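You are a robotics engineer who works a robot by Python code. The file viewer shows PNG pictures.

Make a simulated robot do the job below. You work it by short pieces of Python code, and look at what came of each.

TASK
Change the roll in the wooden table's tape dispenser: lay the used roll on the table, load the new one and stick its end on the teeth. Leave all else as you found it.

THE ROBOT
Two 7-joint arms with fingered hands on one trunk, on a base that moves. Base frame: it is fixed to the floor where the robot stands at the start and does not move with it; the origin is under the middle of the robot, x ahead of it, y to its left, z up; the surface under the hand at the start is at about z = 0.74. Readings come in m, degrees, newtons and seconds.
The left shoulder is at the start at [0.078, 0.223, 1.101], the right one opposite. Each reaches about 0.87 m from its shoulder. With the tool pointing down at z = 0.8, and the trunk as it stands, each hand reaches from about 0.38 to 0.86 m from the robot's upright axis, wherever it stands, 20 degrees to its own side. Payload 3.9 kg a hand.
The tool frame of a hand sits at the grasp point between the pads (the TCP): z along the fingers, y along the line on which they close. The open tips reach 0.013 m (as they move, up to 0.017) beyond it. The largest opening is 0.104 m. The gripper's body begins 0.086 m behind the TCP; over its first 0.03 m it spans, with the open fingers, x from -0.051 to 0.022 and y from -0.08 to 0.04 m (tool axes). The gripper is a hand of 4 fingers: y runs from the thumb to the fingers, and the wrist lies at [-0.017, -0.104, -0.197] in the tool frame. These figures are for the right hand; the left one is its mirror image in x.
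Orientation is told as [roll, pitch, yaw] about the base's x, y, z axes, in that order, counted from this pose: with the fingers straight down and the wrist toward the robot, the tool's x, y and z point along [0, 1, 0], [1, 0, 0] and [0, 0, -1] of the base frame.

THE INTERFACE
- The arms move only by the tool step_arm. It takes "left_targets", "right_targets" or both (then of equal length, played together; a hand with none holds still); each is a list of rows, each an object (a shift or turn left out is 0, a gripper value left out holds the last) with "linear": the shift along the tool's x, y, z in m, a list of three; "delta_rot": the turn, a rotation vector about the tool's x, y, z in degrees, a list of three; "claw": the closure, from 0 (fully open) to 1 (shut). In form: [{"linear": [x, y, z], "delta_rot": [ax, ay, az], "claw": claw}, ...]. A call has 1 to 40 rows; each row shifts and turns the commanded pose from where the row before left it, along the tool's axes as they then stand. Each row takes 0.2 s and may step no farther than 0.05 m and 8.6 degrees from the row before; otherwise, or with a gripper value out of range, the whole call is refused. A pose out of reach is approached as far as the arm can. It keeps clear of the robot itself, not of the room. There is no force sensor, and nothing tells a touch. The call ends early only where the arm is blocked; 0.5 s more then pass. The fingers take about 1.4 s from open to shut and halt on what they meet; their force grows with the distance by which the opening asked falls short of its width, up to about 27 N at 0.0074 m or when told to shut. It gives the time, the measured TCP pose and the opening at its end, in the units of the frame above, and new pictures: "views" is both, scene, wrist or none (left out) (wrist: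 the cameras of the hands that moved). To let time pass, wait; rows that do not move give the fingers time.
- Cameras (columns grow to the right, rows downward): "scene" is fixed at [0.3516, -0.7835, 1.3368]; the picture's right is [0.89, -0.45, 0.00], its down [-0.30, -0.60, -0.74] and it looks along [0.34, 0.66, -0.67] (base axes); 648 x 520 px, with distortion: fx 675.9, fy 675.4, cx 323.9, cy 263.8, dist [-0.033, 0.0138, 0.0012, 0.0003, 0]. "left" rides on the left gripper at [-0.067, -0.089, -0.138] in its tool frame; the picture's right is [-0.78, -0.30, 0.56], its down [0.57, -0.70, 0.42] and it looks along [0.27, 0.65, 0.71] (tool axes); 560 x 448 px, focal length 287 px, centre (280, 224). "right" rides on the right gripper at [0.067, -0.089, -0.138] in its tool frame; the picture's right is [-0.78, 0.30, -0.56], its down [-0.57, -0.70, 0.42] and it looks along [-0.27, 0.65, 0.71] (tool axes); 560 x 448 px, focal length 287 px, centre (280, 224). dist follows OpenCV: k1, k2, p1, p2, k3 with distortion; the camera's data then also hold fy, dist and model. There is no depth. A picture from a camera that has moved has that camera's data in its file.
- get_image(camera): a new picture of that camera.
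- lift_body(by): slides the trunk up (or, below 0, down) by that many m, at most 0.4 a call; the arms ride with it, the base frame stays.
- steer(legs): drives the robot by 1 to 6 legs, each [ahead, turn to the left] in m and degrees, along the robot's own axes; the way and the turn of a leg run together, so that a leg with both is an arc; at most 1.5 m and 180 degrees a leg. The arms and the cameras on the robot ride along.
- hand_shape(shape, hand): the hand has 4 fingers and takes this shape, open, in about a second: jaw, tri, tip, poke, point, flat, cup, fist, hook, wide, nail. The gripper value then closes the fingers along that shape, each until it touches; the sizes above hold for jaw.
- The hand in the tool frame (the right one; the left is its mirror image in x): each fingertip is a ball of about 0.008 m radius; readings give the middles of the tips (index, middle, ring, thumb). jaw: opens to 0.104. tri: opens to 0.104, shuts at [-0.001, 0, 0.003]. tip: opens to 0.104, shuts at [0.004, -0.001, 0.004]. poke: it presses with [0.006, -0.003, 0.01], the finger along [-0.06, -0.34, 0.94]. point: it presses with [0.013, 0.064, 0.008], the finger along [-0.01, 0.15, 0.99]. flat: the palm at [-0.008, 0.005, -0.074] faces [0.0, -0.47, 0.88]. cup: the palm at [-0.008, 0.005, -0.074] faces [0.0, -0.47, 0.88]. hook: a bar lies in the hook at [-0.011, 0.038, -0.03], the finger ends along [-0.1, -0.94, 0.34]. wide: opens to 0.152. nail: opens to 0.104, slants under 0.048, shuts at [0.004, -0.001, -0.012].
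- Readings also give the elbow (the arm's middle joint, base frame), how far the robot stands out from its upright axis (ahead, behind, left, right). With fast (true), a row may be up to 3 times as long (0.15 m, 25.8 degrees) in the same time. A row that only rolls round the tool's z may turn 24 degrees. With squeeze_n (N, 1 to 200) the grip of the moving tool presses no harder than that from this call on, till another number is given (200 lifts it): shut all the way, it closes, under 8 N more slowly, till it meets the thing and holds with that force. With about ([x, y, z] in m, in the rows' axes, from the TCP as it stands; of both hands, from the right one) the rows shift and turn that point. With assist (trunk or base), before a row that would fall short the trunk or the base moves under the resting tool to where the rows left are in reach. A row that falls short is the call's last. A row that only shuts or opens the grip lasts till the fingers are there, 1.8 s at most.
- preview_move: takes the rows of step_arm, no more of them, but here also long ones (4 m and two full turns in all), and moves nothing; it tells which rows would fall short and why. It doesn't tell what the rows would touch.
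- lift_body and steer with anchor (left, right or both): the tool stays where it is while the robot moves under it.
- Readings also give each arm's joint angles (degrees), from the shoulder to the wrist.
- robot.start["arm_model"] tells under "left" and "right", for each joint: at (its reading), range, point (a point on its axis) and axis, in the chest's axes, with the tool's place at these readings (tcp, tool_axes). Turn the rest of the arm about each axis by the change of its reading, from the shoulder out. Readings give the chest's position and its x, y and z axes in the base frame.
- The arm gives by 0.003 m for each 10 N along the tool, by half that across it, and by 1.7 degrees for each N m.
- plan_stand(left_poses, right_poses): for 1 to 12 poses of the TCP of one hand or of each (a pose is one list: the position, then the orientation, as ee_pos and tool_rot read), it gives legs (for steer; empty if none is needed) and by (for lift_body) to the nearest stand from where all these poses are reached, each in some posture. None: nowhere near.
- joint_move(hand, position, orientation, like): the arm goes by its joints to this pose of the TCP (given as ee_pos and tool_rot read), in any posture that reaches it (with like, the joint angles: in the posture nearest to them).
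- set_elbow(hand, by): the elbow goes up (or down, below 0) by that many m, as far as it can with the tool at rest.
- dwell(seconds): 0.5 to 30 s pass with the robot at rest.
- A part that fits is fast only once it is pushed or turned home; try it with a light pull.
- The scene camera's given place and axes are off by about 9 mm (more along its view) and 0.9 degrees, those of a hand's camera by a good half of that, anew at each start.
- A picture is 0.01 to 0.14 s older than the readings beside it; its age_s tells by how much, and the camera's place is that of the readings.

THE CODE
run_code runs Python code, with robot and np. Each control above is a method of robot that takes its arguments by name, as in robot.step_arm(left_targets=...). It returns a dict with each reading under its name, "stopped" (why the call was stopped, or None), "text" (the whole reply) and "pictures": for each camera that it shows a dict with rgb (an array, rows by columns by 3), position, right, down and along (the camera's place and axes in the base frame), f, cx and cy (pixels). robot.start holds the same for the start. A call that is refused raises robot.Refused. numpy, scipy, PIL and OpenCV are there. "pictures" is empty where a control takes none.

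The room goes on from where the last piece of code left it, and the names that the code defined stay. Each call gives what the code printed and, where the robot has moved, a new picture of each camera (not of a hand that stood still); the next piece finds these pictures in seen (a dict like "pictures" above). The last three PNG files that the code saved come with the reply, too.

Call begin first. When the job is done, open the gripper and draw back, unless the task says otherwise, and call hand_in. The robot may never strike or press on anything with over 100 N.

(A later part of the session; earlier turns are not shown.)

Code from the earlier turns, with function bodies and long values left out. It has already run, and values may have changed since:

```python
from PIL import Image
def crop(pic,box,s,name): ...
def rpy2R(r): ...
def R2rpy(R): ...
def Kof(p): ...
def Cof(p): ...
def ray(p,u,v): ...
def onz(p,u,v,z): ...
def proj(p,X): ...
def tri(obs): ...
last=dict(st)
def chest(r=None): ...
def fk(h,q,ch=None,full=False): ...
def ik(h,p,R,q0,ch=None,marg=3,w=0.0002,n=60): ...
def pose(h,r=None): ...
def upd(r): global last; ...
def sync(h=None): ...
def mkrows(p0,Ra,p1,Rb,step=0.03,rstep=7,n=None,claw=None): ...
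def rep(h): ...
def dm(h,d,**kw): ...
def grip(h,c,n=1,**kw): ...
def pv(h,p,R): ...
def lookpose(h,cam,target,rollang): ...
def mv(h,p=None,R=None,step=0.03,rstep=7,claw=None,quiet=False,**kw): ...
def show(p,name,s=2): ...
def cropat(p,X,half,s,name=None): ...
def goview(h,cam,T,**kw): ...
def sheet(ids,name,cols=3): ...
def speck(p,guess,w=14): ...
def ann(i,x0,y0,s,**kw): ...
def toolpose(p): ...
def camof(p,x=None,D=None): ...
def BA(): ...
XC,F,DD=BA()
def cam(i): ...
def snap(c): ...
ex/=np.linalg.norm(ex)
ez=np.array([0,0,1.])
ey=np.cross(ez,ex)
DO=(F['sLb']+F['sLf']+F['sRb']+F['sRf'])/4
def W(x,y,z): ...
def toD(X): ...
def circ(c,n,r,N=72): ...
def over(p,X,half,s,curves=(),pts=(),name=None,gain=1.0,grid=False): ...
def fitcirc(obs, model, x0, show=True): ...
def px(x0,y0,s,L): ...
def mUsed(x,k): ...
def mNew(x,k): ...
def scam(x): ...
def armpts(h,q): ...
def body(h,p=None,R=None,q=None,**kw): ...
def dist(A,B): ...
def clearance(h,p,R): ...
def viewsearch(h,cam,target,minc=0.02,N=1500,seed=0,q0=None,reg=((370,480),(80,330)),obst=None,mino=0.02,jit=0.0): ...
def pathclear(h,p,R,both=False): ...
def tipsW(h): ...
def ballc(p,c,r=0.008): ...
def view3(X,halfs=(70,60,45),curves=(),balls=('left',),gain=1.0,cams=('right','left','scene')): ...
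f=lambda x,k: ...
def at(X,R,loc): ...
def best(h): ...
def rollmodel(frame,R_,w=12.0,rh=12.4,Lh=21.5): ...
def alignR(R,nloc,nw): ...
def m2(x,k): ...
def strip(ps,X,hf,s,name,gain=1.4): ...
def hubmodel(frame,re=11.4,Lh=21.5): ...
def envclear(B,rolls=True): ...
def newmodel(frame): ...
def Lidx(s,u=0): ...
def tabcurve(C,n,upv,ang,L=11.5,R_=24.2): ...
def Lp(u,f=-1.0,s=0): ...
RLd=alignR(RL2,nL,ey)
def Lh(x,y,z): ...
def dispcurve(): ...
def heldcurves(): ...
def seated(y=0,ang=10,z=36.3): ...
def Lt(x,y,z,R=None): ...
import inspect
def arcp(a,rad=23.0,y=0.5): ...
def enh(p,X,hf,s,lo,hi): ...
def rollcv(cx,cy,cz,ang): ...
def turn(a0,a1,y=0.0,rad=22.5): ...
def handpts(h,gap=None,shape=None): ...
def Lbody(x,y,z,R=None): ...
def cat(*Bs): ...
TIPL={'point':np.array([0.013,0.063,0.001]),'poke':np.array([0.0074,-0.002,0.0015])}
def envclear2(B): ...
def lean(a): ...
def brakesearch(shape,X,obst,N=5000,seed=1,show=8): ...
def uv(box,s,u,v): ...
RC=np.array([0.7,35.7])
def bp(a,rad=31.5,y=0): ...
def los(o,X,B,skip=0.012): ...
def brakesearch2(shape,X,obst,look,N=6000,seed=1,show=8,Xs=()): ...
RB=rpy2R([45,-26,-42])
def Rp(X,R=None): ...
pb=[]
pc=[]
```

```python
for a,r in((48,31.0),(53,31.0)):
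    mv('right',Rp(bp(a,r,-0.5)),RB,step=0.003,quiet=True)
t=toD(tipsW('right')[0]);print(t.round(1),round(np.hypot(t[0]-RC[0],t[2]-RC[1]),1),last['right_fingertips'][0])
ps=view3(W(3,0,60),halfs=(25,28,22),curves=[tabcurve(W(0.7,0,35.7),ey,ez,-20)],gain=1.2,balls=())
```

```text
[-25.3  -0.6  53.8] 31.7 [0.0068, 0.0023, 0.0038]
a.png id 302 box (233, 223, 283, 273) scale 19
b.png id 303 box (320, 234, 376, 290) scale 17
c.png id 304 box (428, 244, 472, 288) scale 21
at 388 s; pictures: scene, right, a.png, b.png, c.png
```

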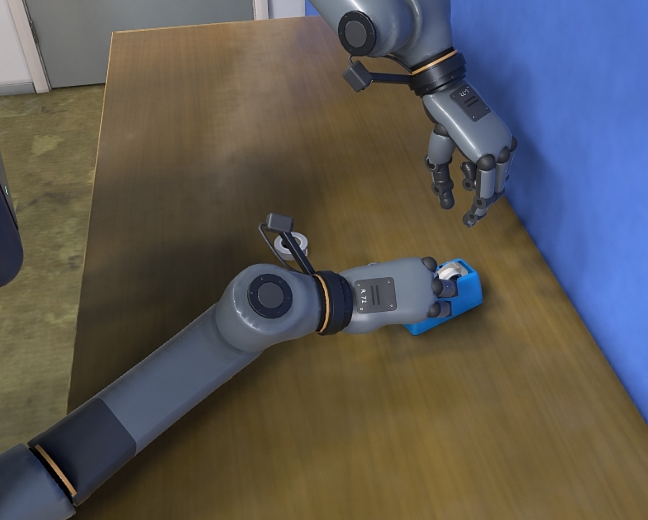

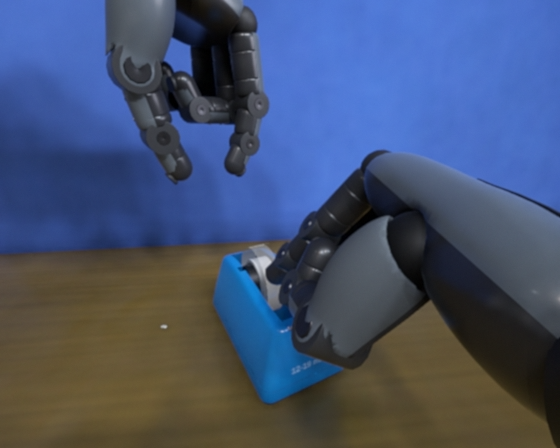

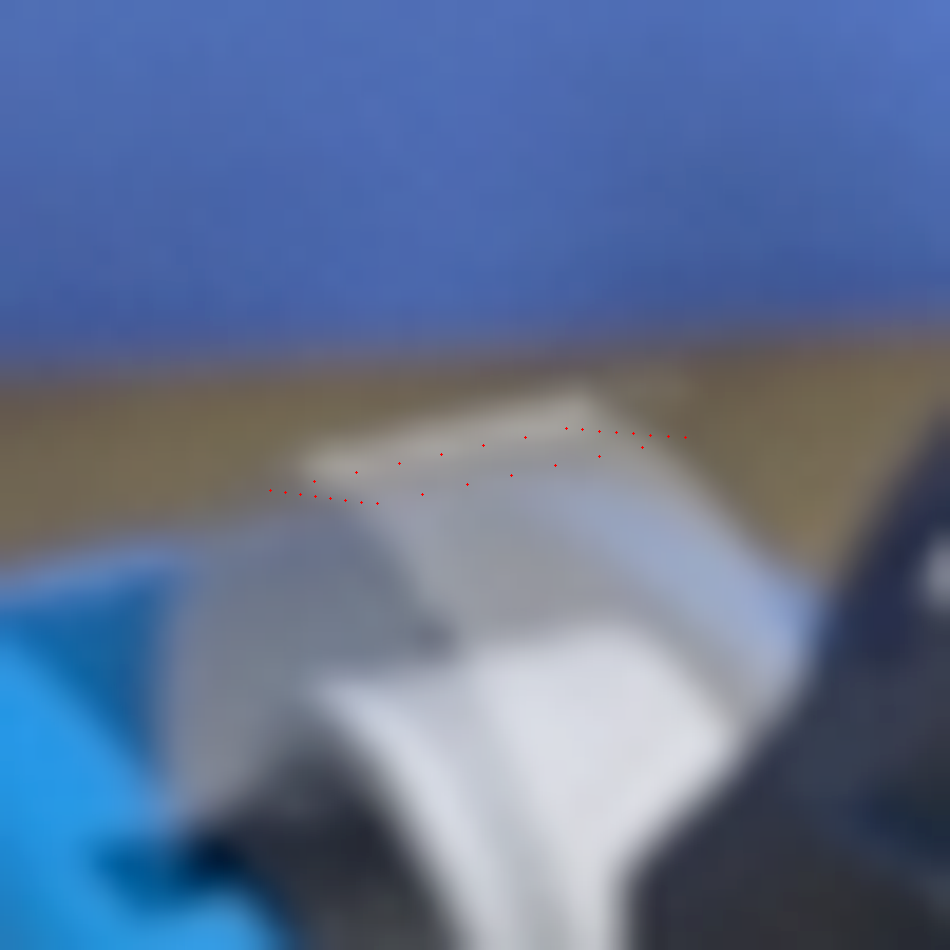

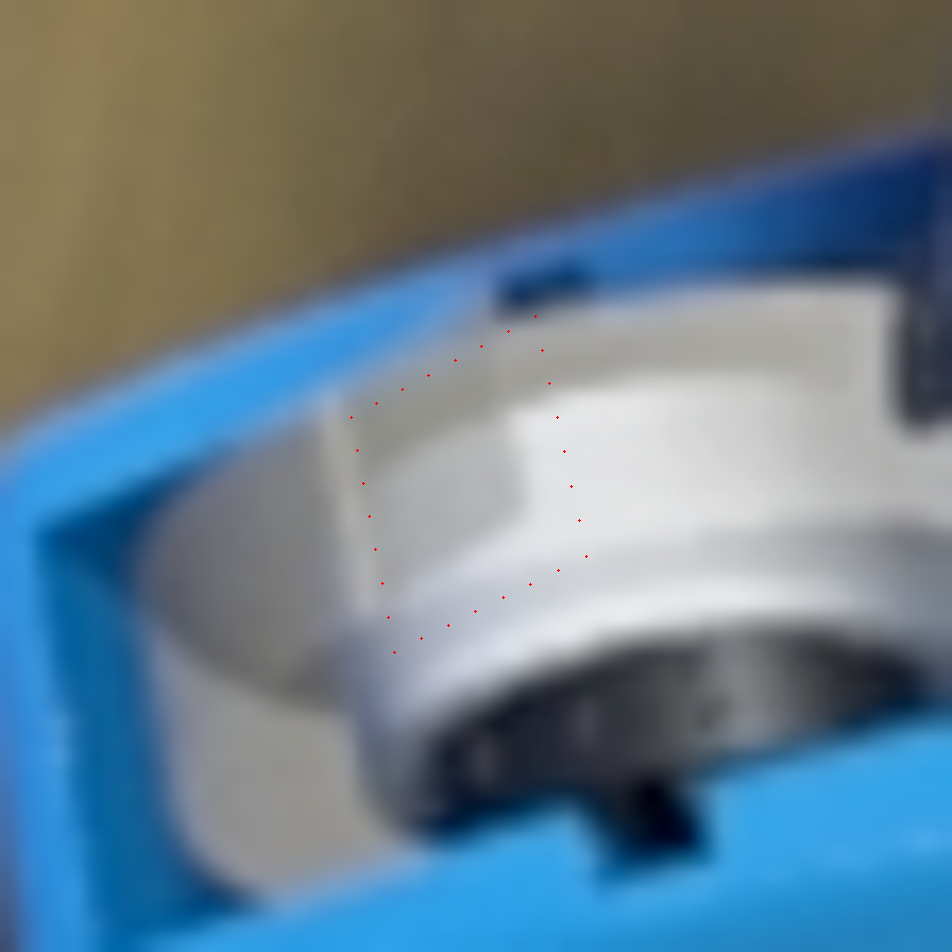

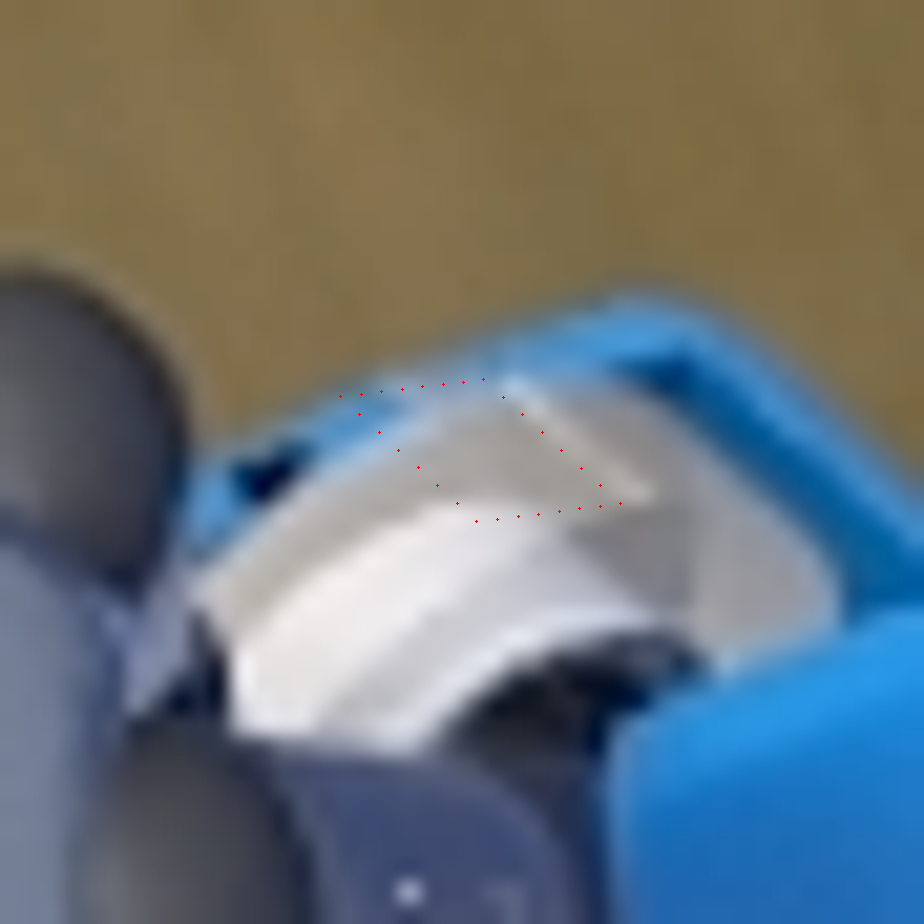

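```python
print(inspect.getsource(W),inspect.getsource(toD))
over(ps[1],W(0,0,45),50,10,[dispcurve()],name='a.png',gain=1.3)
over(ps[2],W(0,0,30),50,10,[dispcurve()],name='b.png',gain=1.3)
over(cam(283),W(0,0,30),50,10,[dispcurve()],name='c.png',gain=1.3)
```

```text
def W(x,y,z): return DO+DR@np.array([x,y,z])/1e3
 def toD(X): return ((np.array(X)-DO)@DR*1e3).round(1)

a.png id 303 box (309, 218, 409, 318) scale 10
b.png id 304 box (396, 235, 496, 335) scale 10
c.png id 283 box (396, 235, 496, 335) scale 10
at 388 s; pictures: a.png, b.png, c.png
```

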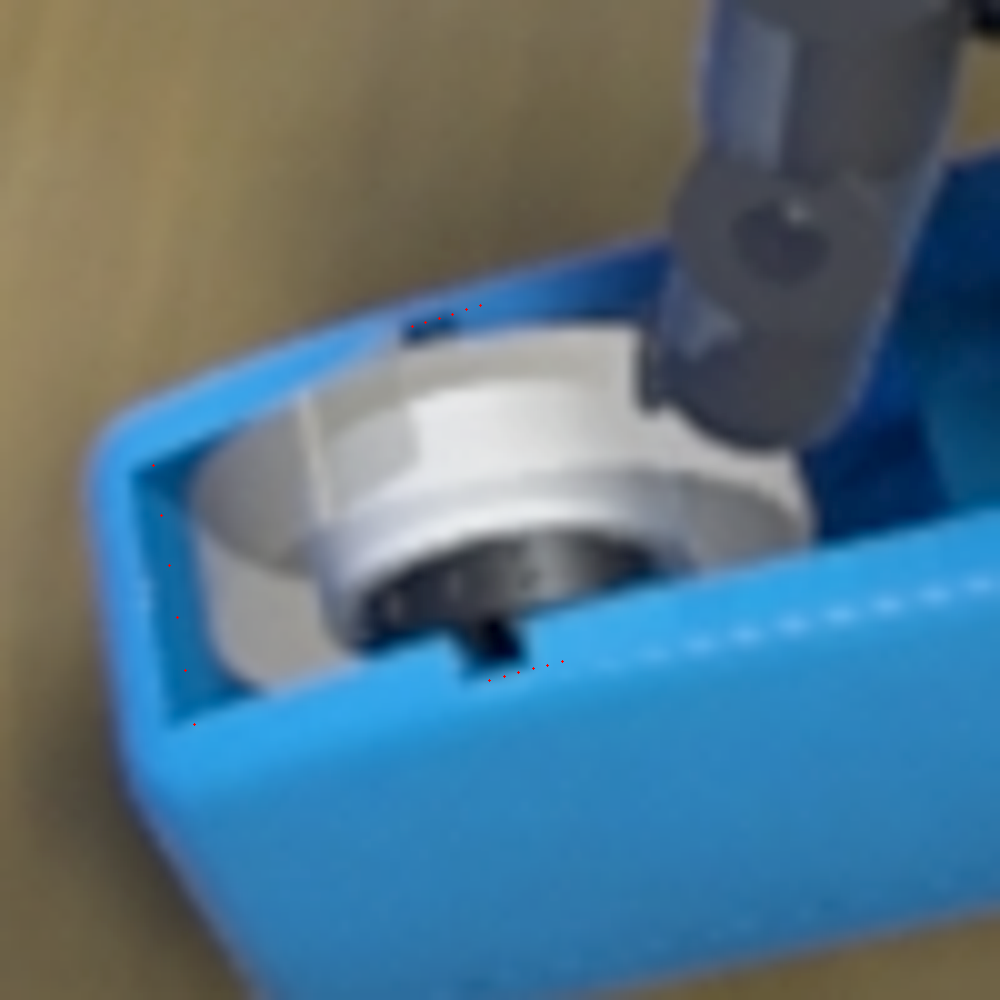

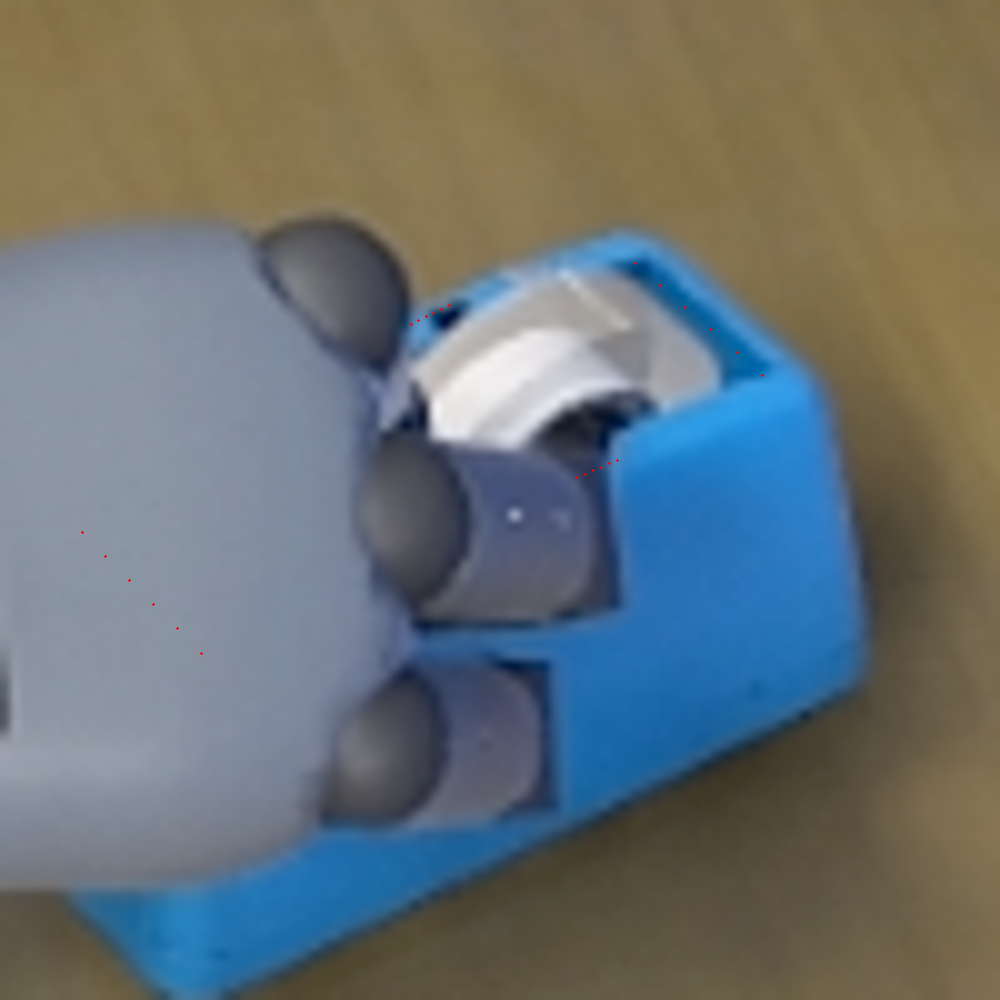

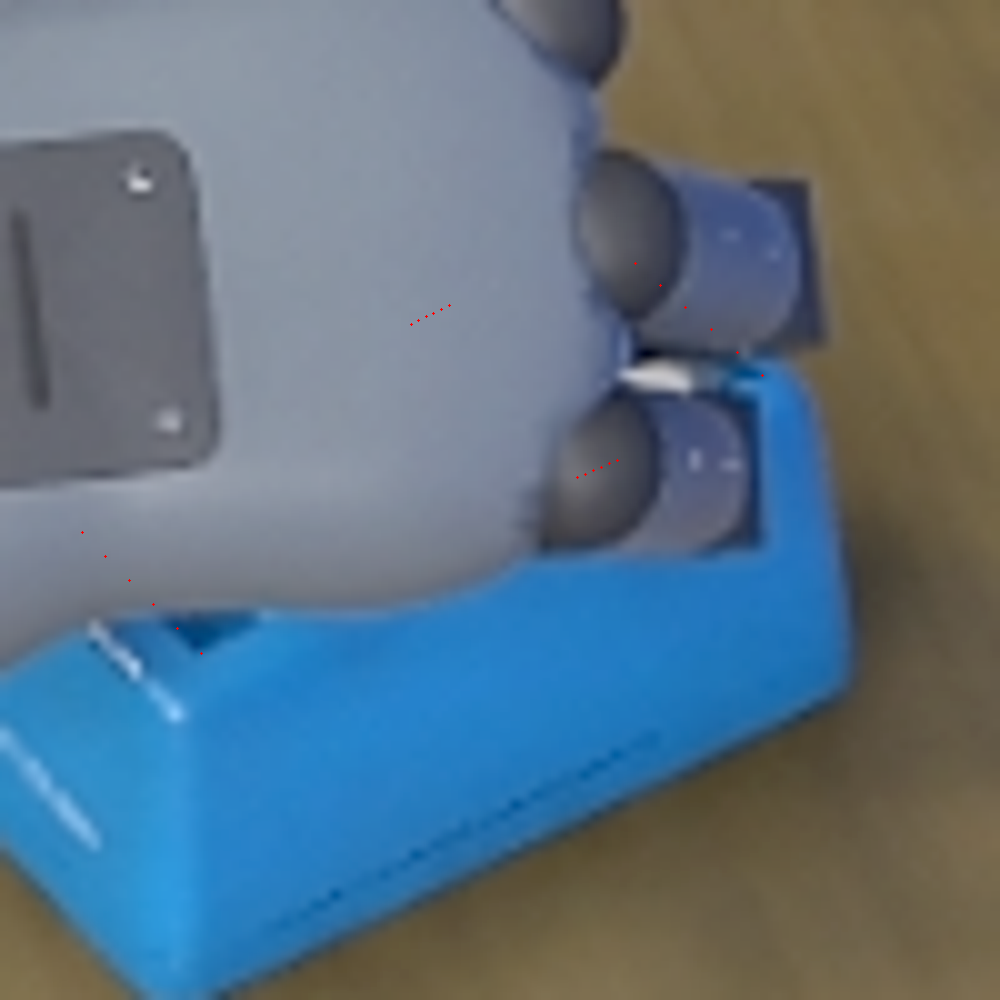

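```python
DO0=DO.copy();F0=dict(F)
def shiftD(dx,dy=0):
    global DO,F
    d=ex*dx/1e3+ey*dy/1e3;DO=DO+d;F={k:(v+d if k!='sp' else v) for k,v in F.items()}
shiftD(1.8)
def handpts(h,gap=None,shape=None,_old=handpts):
    shape=shape or last[h+'_shape']
    if shape!='poke': return _old(h,gap,shape)
    L=[]
    def chain(a,b,r0,r1,n=3):
        for t in np.linspace(0,1,n): L.append((np.array(a)*(1-t)+np.array(b)*t,r0*(1-t)+r1*t))
    chain([0.0068,0.0005,0.003],[0.01,0.022,-0.04],.0085,.012,6);chain([0.01,0.022,-0.04],[0.012,0.022,-0.085],.012,.014,4)
    chain([0.0073,-0.003,-0.04],[0.008,-0.042,-0.042],.009,.014,4);chain([0.008,-0.042,-0.042],[0,-0.04,-0.09],.014,.02,4)
    for x0,x1 in((-0.011,-0.011),(-0.031,-0.035)):
        chain([x0,-0.006,-0.047],[x1,0.028,-0.05],.009,.012);chain([x1,0.028,-0.05],[x1,0.02,-0.085],.012,.014)
    L+=[([-0.014,-0.01,-0.105],.033),([-0.014,-0.04,-0.125],.035),([-0.016,-0.07,-0.15],.04),([-0.017,-0.104,-0.197],.052),([0.067,-0.089,-0.143],.02)]
    c=np.array([l[0] for l in L],float);r=np.array([l[1] for l in L])
    if h=='left': c[:,0]*=-1
    return c,r
def tab2(root,elev,y=0,L=11.5):
    P0=W(root[0],y,root[1]);t=-ex*np.cos(np.radians(elev))+ez*np.sin(np.radians(elev));pts=[]
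    for s in np.linspace(0,1,8): pts+=[P0+ey*0.006+t*L*s/1e3,P0-ey*0.006+t*L*s/1e3,P0+ey*0.012*(s-.5),P0+t*L/1e3+ey*0.012*(s-.5)]
    return np.array(pts)
for p_ in (Lt(8,0,90),Lt(1,0,64)):
    print(pathclear('left',p_,RLd,True))
mv('left',Lt(8,0,90),RLd,step=0.015,quiet=True)
mv('left',Lt(1.0,0,70),RLd,step=0.008,quiet=True)
mv('left',Lt(0.5,0,63.5),RLd,step=0.003)
grip('left',0.84,n=1)
ps=view3(W(0,0,62),halfs=(35,35,25),curves=[tab2((9,58.4),28)],gain=1.3,balls=('left',))
print([toD(t).round(1) for t in tipsW('left')])
```

```text
(np.float64(0.0206), np.float64(0.0281))
(np.float64(-0.0054), np.float64(0.0151))
left pos [ 0.74   -0.3369  0.8072] rot [-0.4, -1.1, -68.9] gap 0.0202 err mm [-0.9  0.8  0.2] deg [ 0.1  0.1 -0.1] q [111.7, 18.9, -119.2, 86.2, 122.9, -10.9, 0.5] t 390.9
left gap 0.016 tips [[-0.0076, 0.0153, 0.004], [0.0114, -0.0032, -0.0463], [0.0306, -0.0067, -0.0535], [-0.0003, -0.0161, 0.0029]] None
a.png id 305 box (225, 212, 295, 282) scale 13
b.png id 306 box (255, 244, 325, 314) scale 13
c.png id 307 box (425, 240, 475, 290) scale 19
[array([  0.9, -17.5,  64. ]), array([ 14. ,   6.6, 113.7]), array([ 31.5,  15.5, 120.7]), array([-0.8, 14.7, 64.4])]
at 392 s; pictures: scene, left, a.png, b.png, c.png
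```

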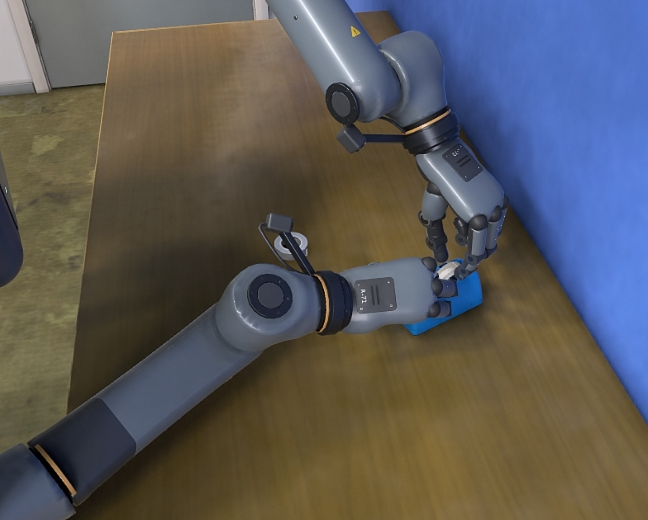

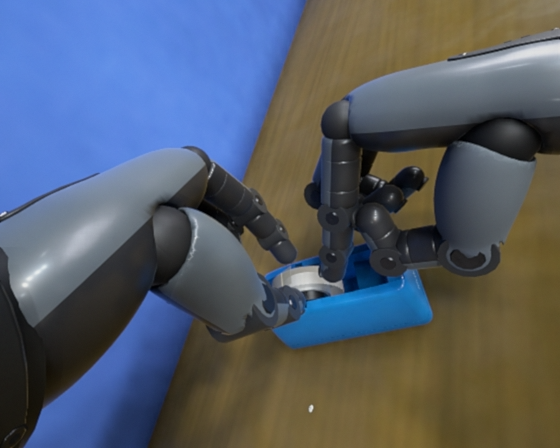

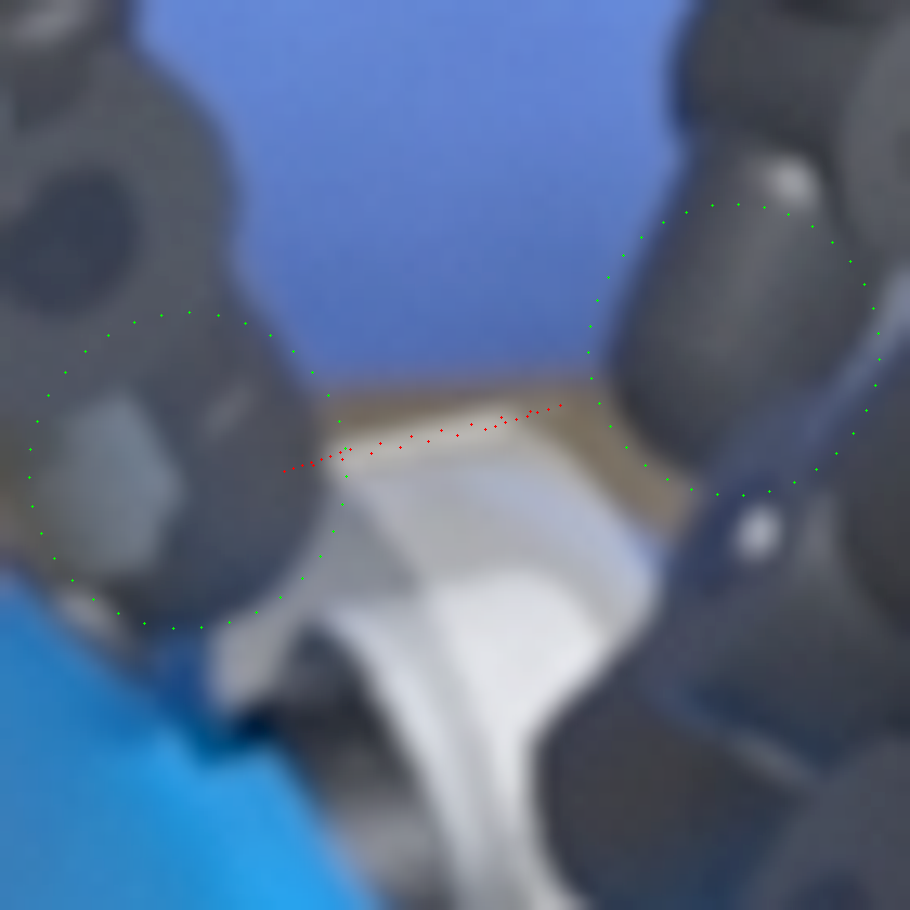

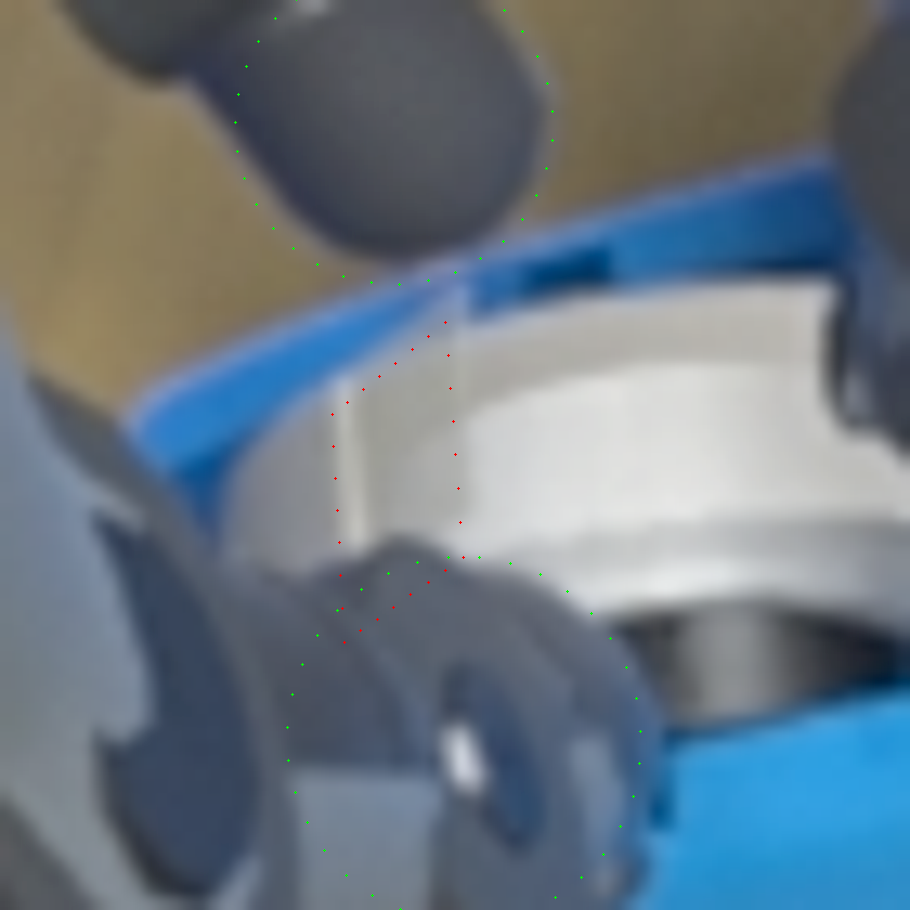

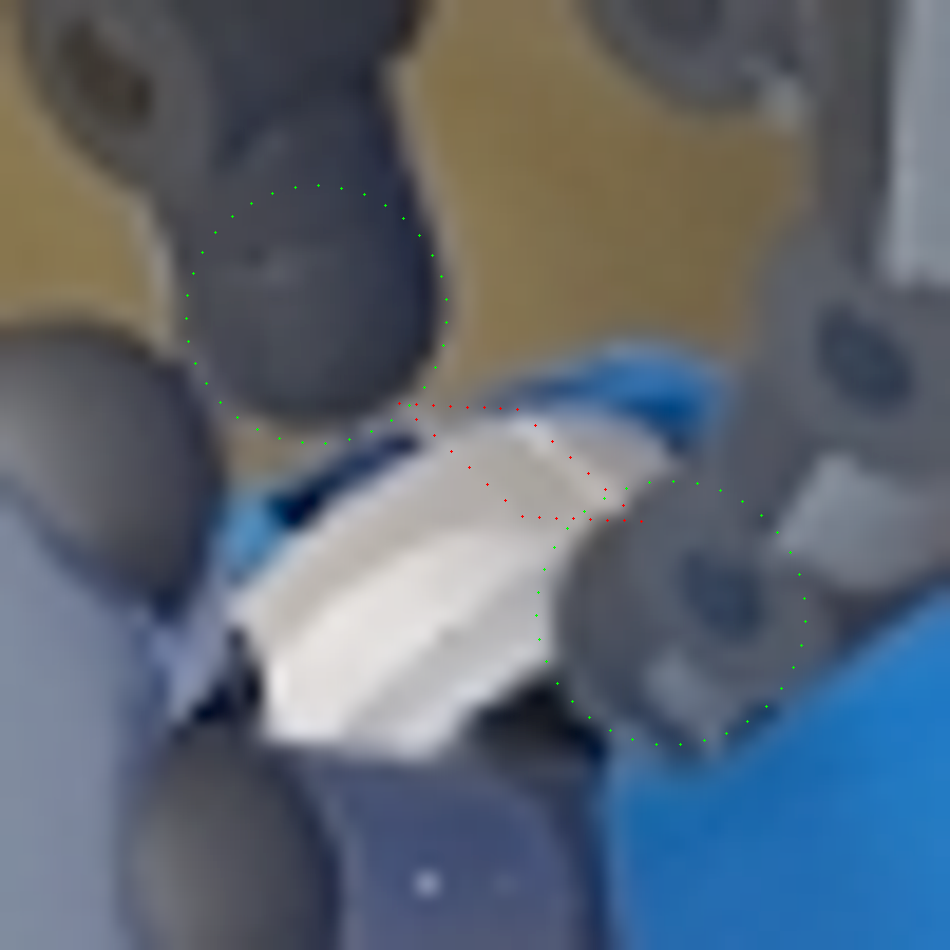

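```python
def look3(store,X=None):
    store.append([snap('right'),snap('left'),snap('scene')])
def show3(store,X,name='a.png',hf=(30,30,20),s=(6,6,9),gain=1.3):
    cols=[np.vstack([np.asarray(cropat(p,X,h_,s_)[0]) for p,h_,s_ in zip(r,hf,s)]) for r in store]
    Image.fromarray(np.hstack(cols)).point(lambda v:255*(v/255)**(1/gain)).save(name)
def tipinfo():
    t=tipsW('left');print('idx',toD(t[0]),'thumb',toD(t[3]),'cc',round(np.linalg.norm(t[0]-t[3])*1e3,1),'gap',last['left_finger_gap'])
S=[];look3(S)
grip('left',1.0,n=1,squeeze_n=3);look3(S);tipinfo()
upd(robot.dwell(seconds=1.0));look3(S);tipinfo()
show3(S,W(0,0,62),hf=(30,30,20),s=(7,7,10.5) if False else (6,6,9))
```

```text
left gap 0.0082 tips [[-0.0079, 0.01, 0.0039], [0.0111, -0.0033, -0.0494], [0.0299, -0.0065, -0.058], [0.0001, -0.0123, 0.0033]] None
idx [ -0.2 -14.2  63.5] thumb [ 1.3  9.5 63.5] cc 23.7 gap 0.0082
idx [ -0.2 -14.1  63.5] thumb [ 1.6  9.7 65. ] cc 23.9 gap 0.0082
at 394 s; pictures: scene, left, a.png
```

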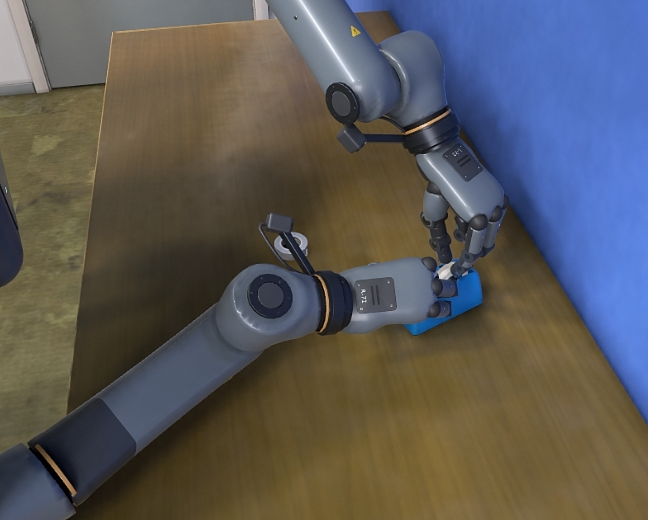

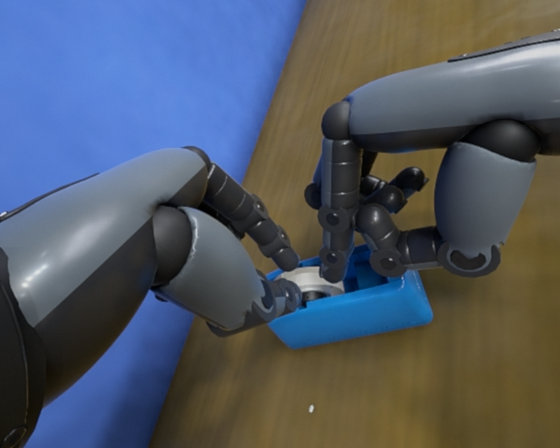

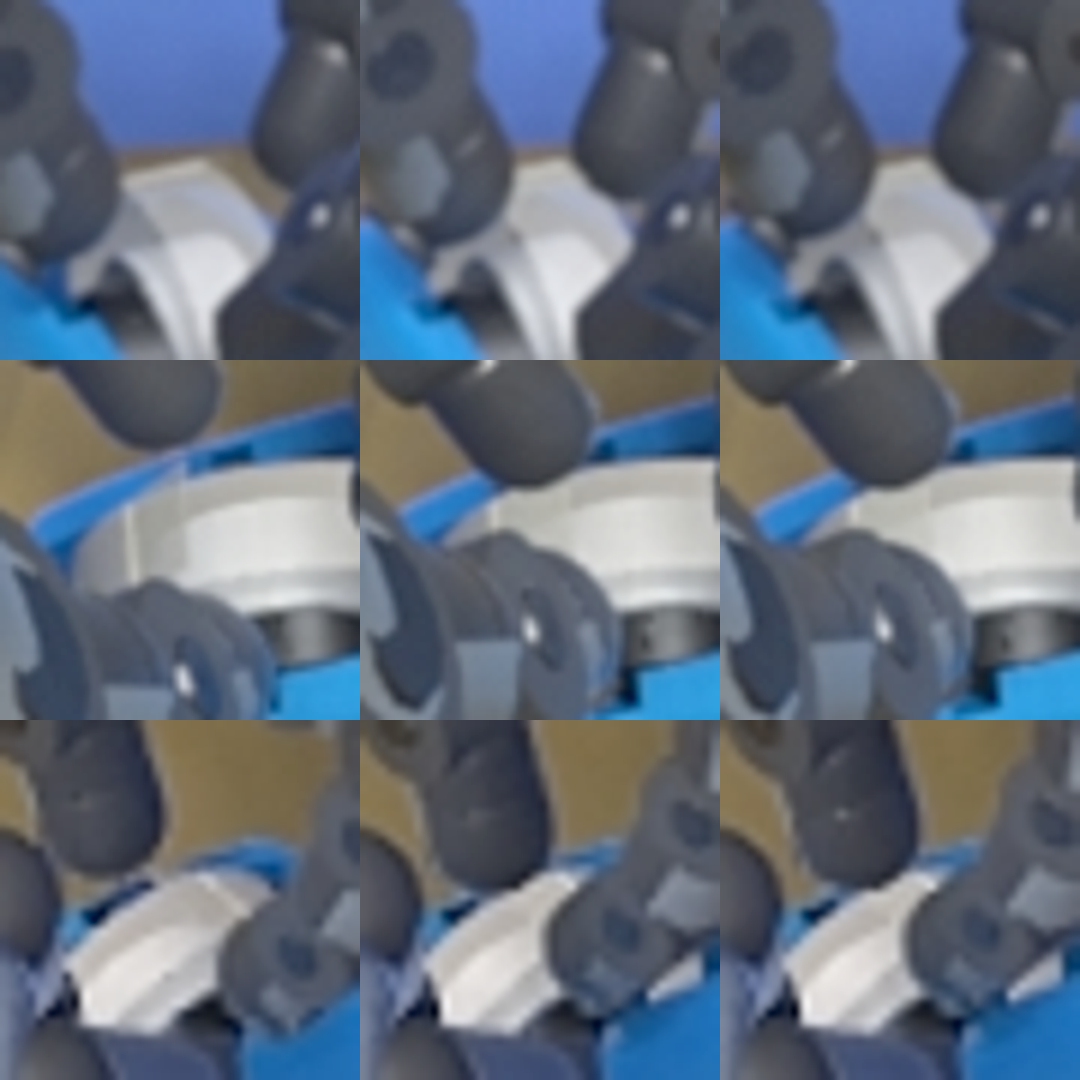

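```python
grip('left',0.82,n=1);look3(S)
upd(robot.dwell(seconds=1.5));look3(S)
show3([S[0]]+S[-2:],W(0,0,62),hf=(20,20,10),s=(11,11,22))
```

```text
left gap 0.0189 tips [[-0.008, 0.0162, 0.0039], [0.011, -0.004, -0.0465], [0.0299, -0.006, -0.0555], [0.0, -0.0173, 0.0021]] None
at 397 s; pictures: scene, left, a.png
```

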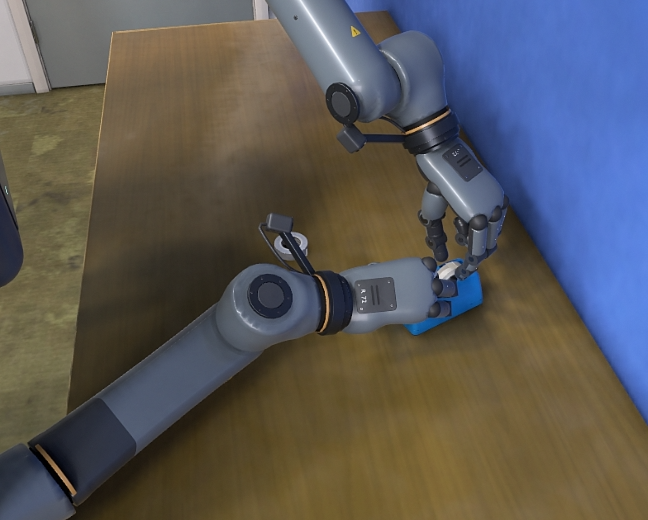

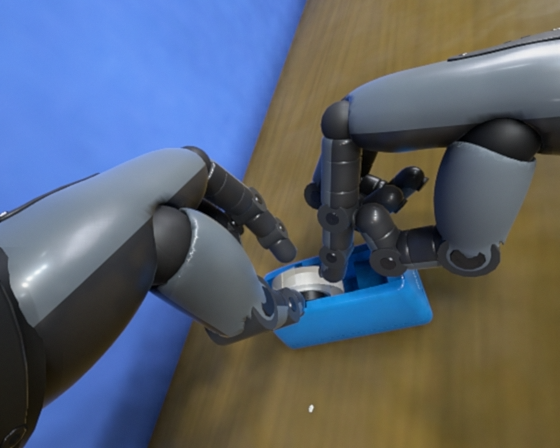

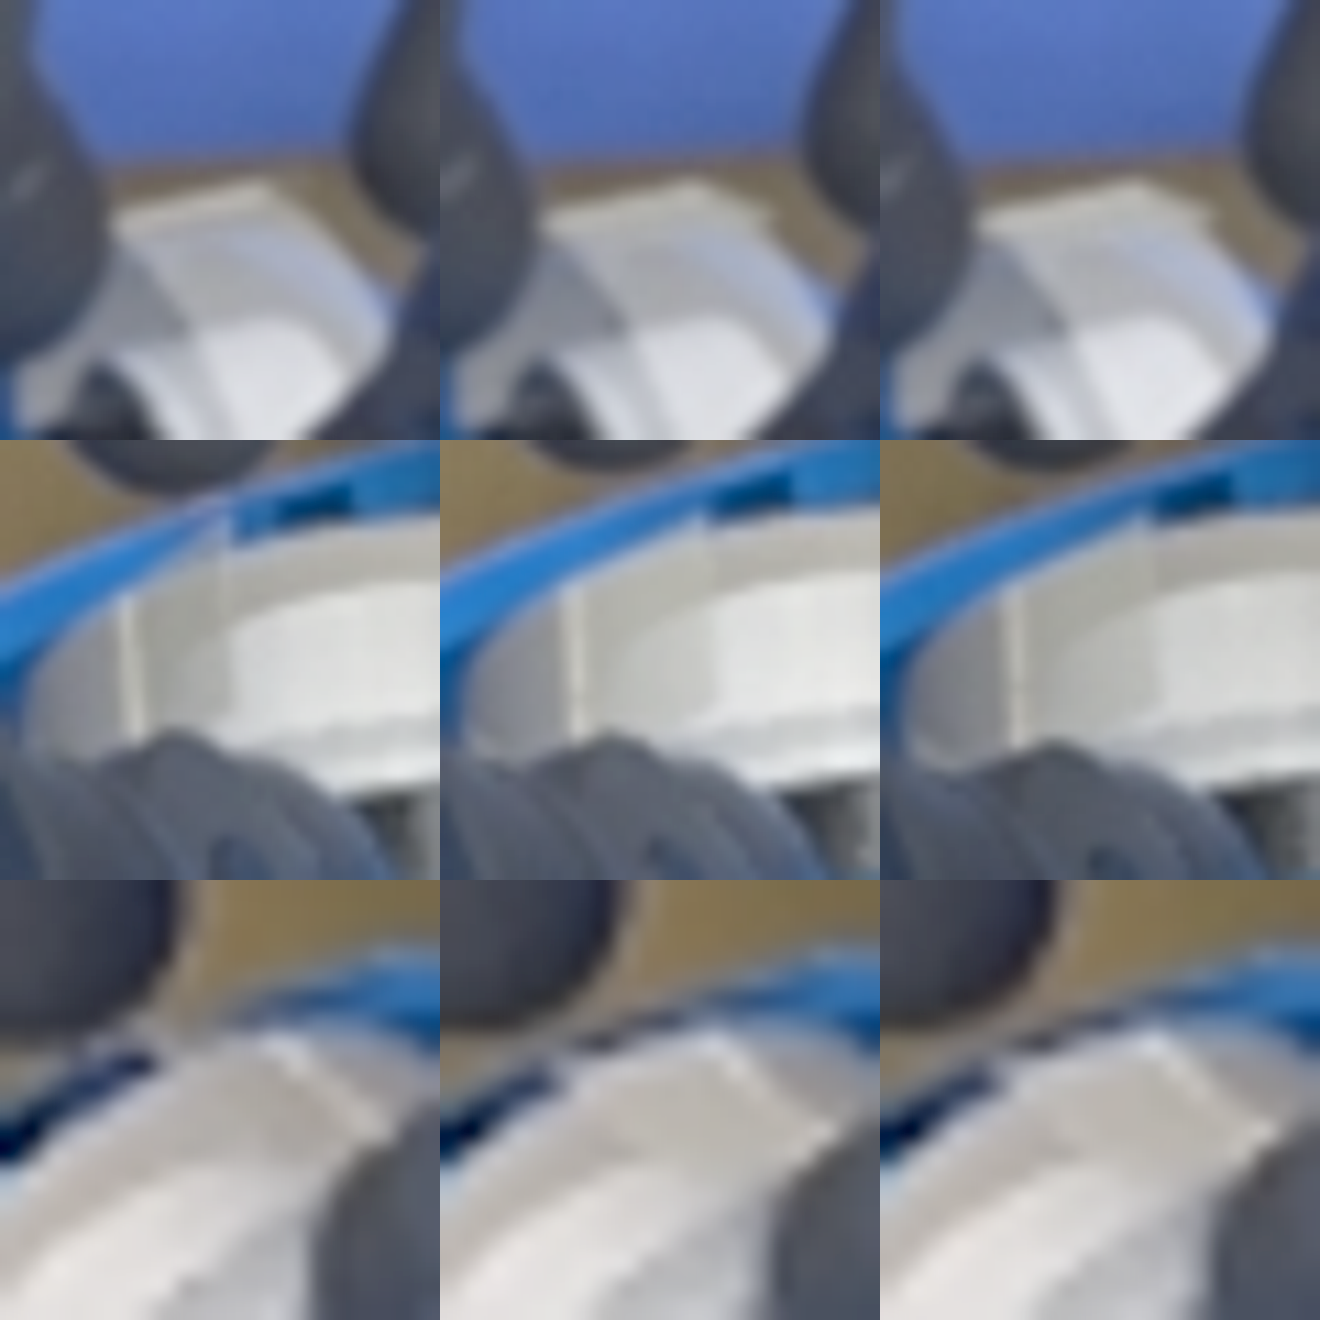

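```python
ROOT=np.array([9.0,58.4]);rr=np.array([0.342,0.94]);tt=np.array([-0.94,0.342])
def wedge(a,v,sq=4):
    c=ROOT+a*rr+v*tt
    mv('left',Lt(c[0],0.3,c[1]),RLd,step=0.003,quiet=True)
    grip('left',1.0,n=1,squeeze_n=sq);tipinfo();look3(S)
    grip('left',0.83,n=1);look3(S)
S=[]
wedge(-1.8,7.5);wedge(-0.3,7.0)
show3(S,W(2,0,62),hf=(20,20,10),s=(9,9,18))
```

```text
left gap 0.0035 tips [[-0.0077, 0.0101, 0.0055], [0.0115, -0.0033, -0.0502], [0.0297, -0.007, -0.0584], [0.0013, -0.0129, 0.0031]] None
idx [ -0.8 -12.   58.4] thumb [ 1.4 12.7 60.2] cc 24.8 gap 0.0035
left gap 0.0179 tips [[-0.0079, 0.0156, 0.004], [0.0115, -0.0046, -0.0461], [0.0288, -0.0069, -0.0542], [0.0006, -0.0178, 0.0028]] None
left gap 0.0081 tips [[-0.0084, 0.0114, 0.0043], [0.0108, -0.0036, -0.0488], [0.0303, -0.0069, -0.0581], [-0.0009, -0.012, 0.0031]] None
idx [ -0.3 -12.4  60.4] thumb [ 0.4 12.2 61.1] cc 24.6 gap 0.0081
left gap 0.0173 tips [[-0.0078, 0.0156, 0.0043], [0.0106, -0.0046, -0.0456], [0.0297, -0.0067, -0.0544], [0.0007, -0.0174, 0.0029]] None
at 403 s; pictures: scene, a.png
```

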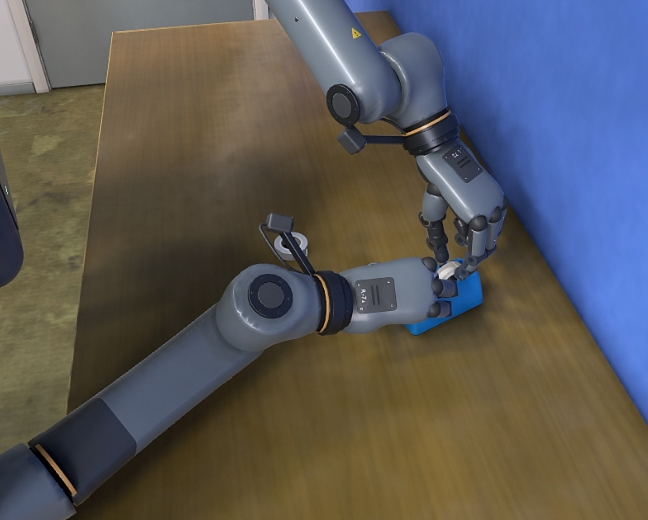

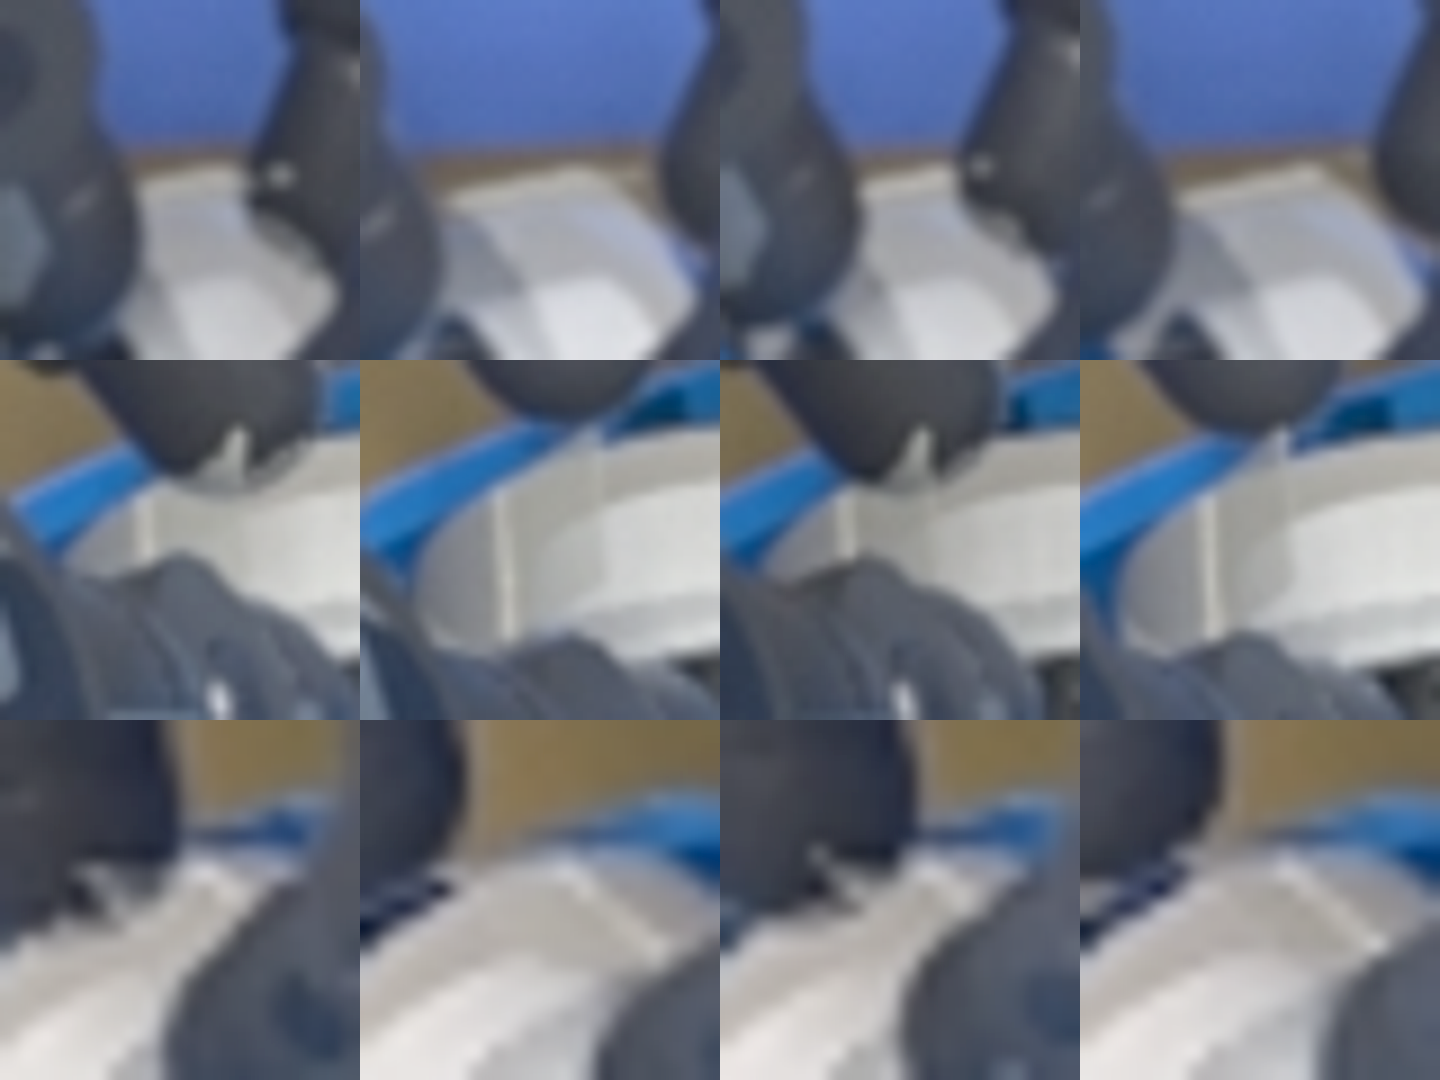

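```python
S=[]
wedge(1.0,7.0);wedge(2.4,6.5,3)
show3(S,W(2,0,63),hf=(20,20,10),s=(9,9,18))
```

```text
left gap 0.0071 tips [[-0.008, 0.0097, 0.0035], [0.0109, -0.0028, -0.0511], [0.0299, -0.0067, -0.0591], [0.0012, -0.0119, 0.0037]] None
idx [  1.5 -12.   62.4] thumb [ 4.3 11.3 61.6] cc 23.5 gap 0.0071
left gap 0.0177 tips [[-0.0084, 0.016, 0.0039], [0.0106, -0.0043, -0.0463], [0.0304, -0.0069, -0.0547], [-0.0008, -0.0178, 0.0028]] None
left gap 0.0081 tips [[-0.0071, 0.0095, 0.0039], [0.0112, -0.0042, -0.0482], [0.0294, -0.0078, -0.0569], [-0.0001, -0.0124, 0.002]] None
idx [  3.  -12.4  62.4] thumb [ 3.7 10.6 63.8] cc 23.1 gap 0.0081
left gap 0.0186 tips [[-0.0077, 0.0168, 0.0037], [0.0111, -0.0037, -0.0464], [0.0298, -0.0066, -0.0553], [0.0013, -0.0169, 0.0023]] None
at 409 s; pictures: scene, a.png
```

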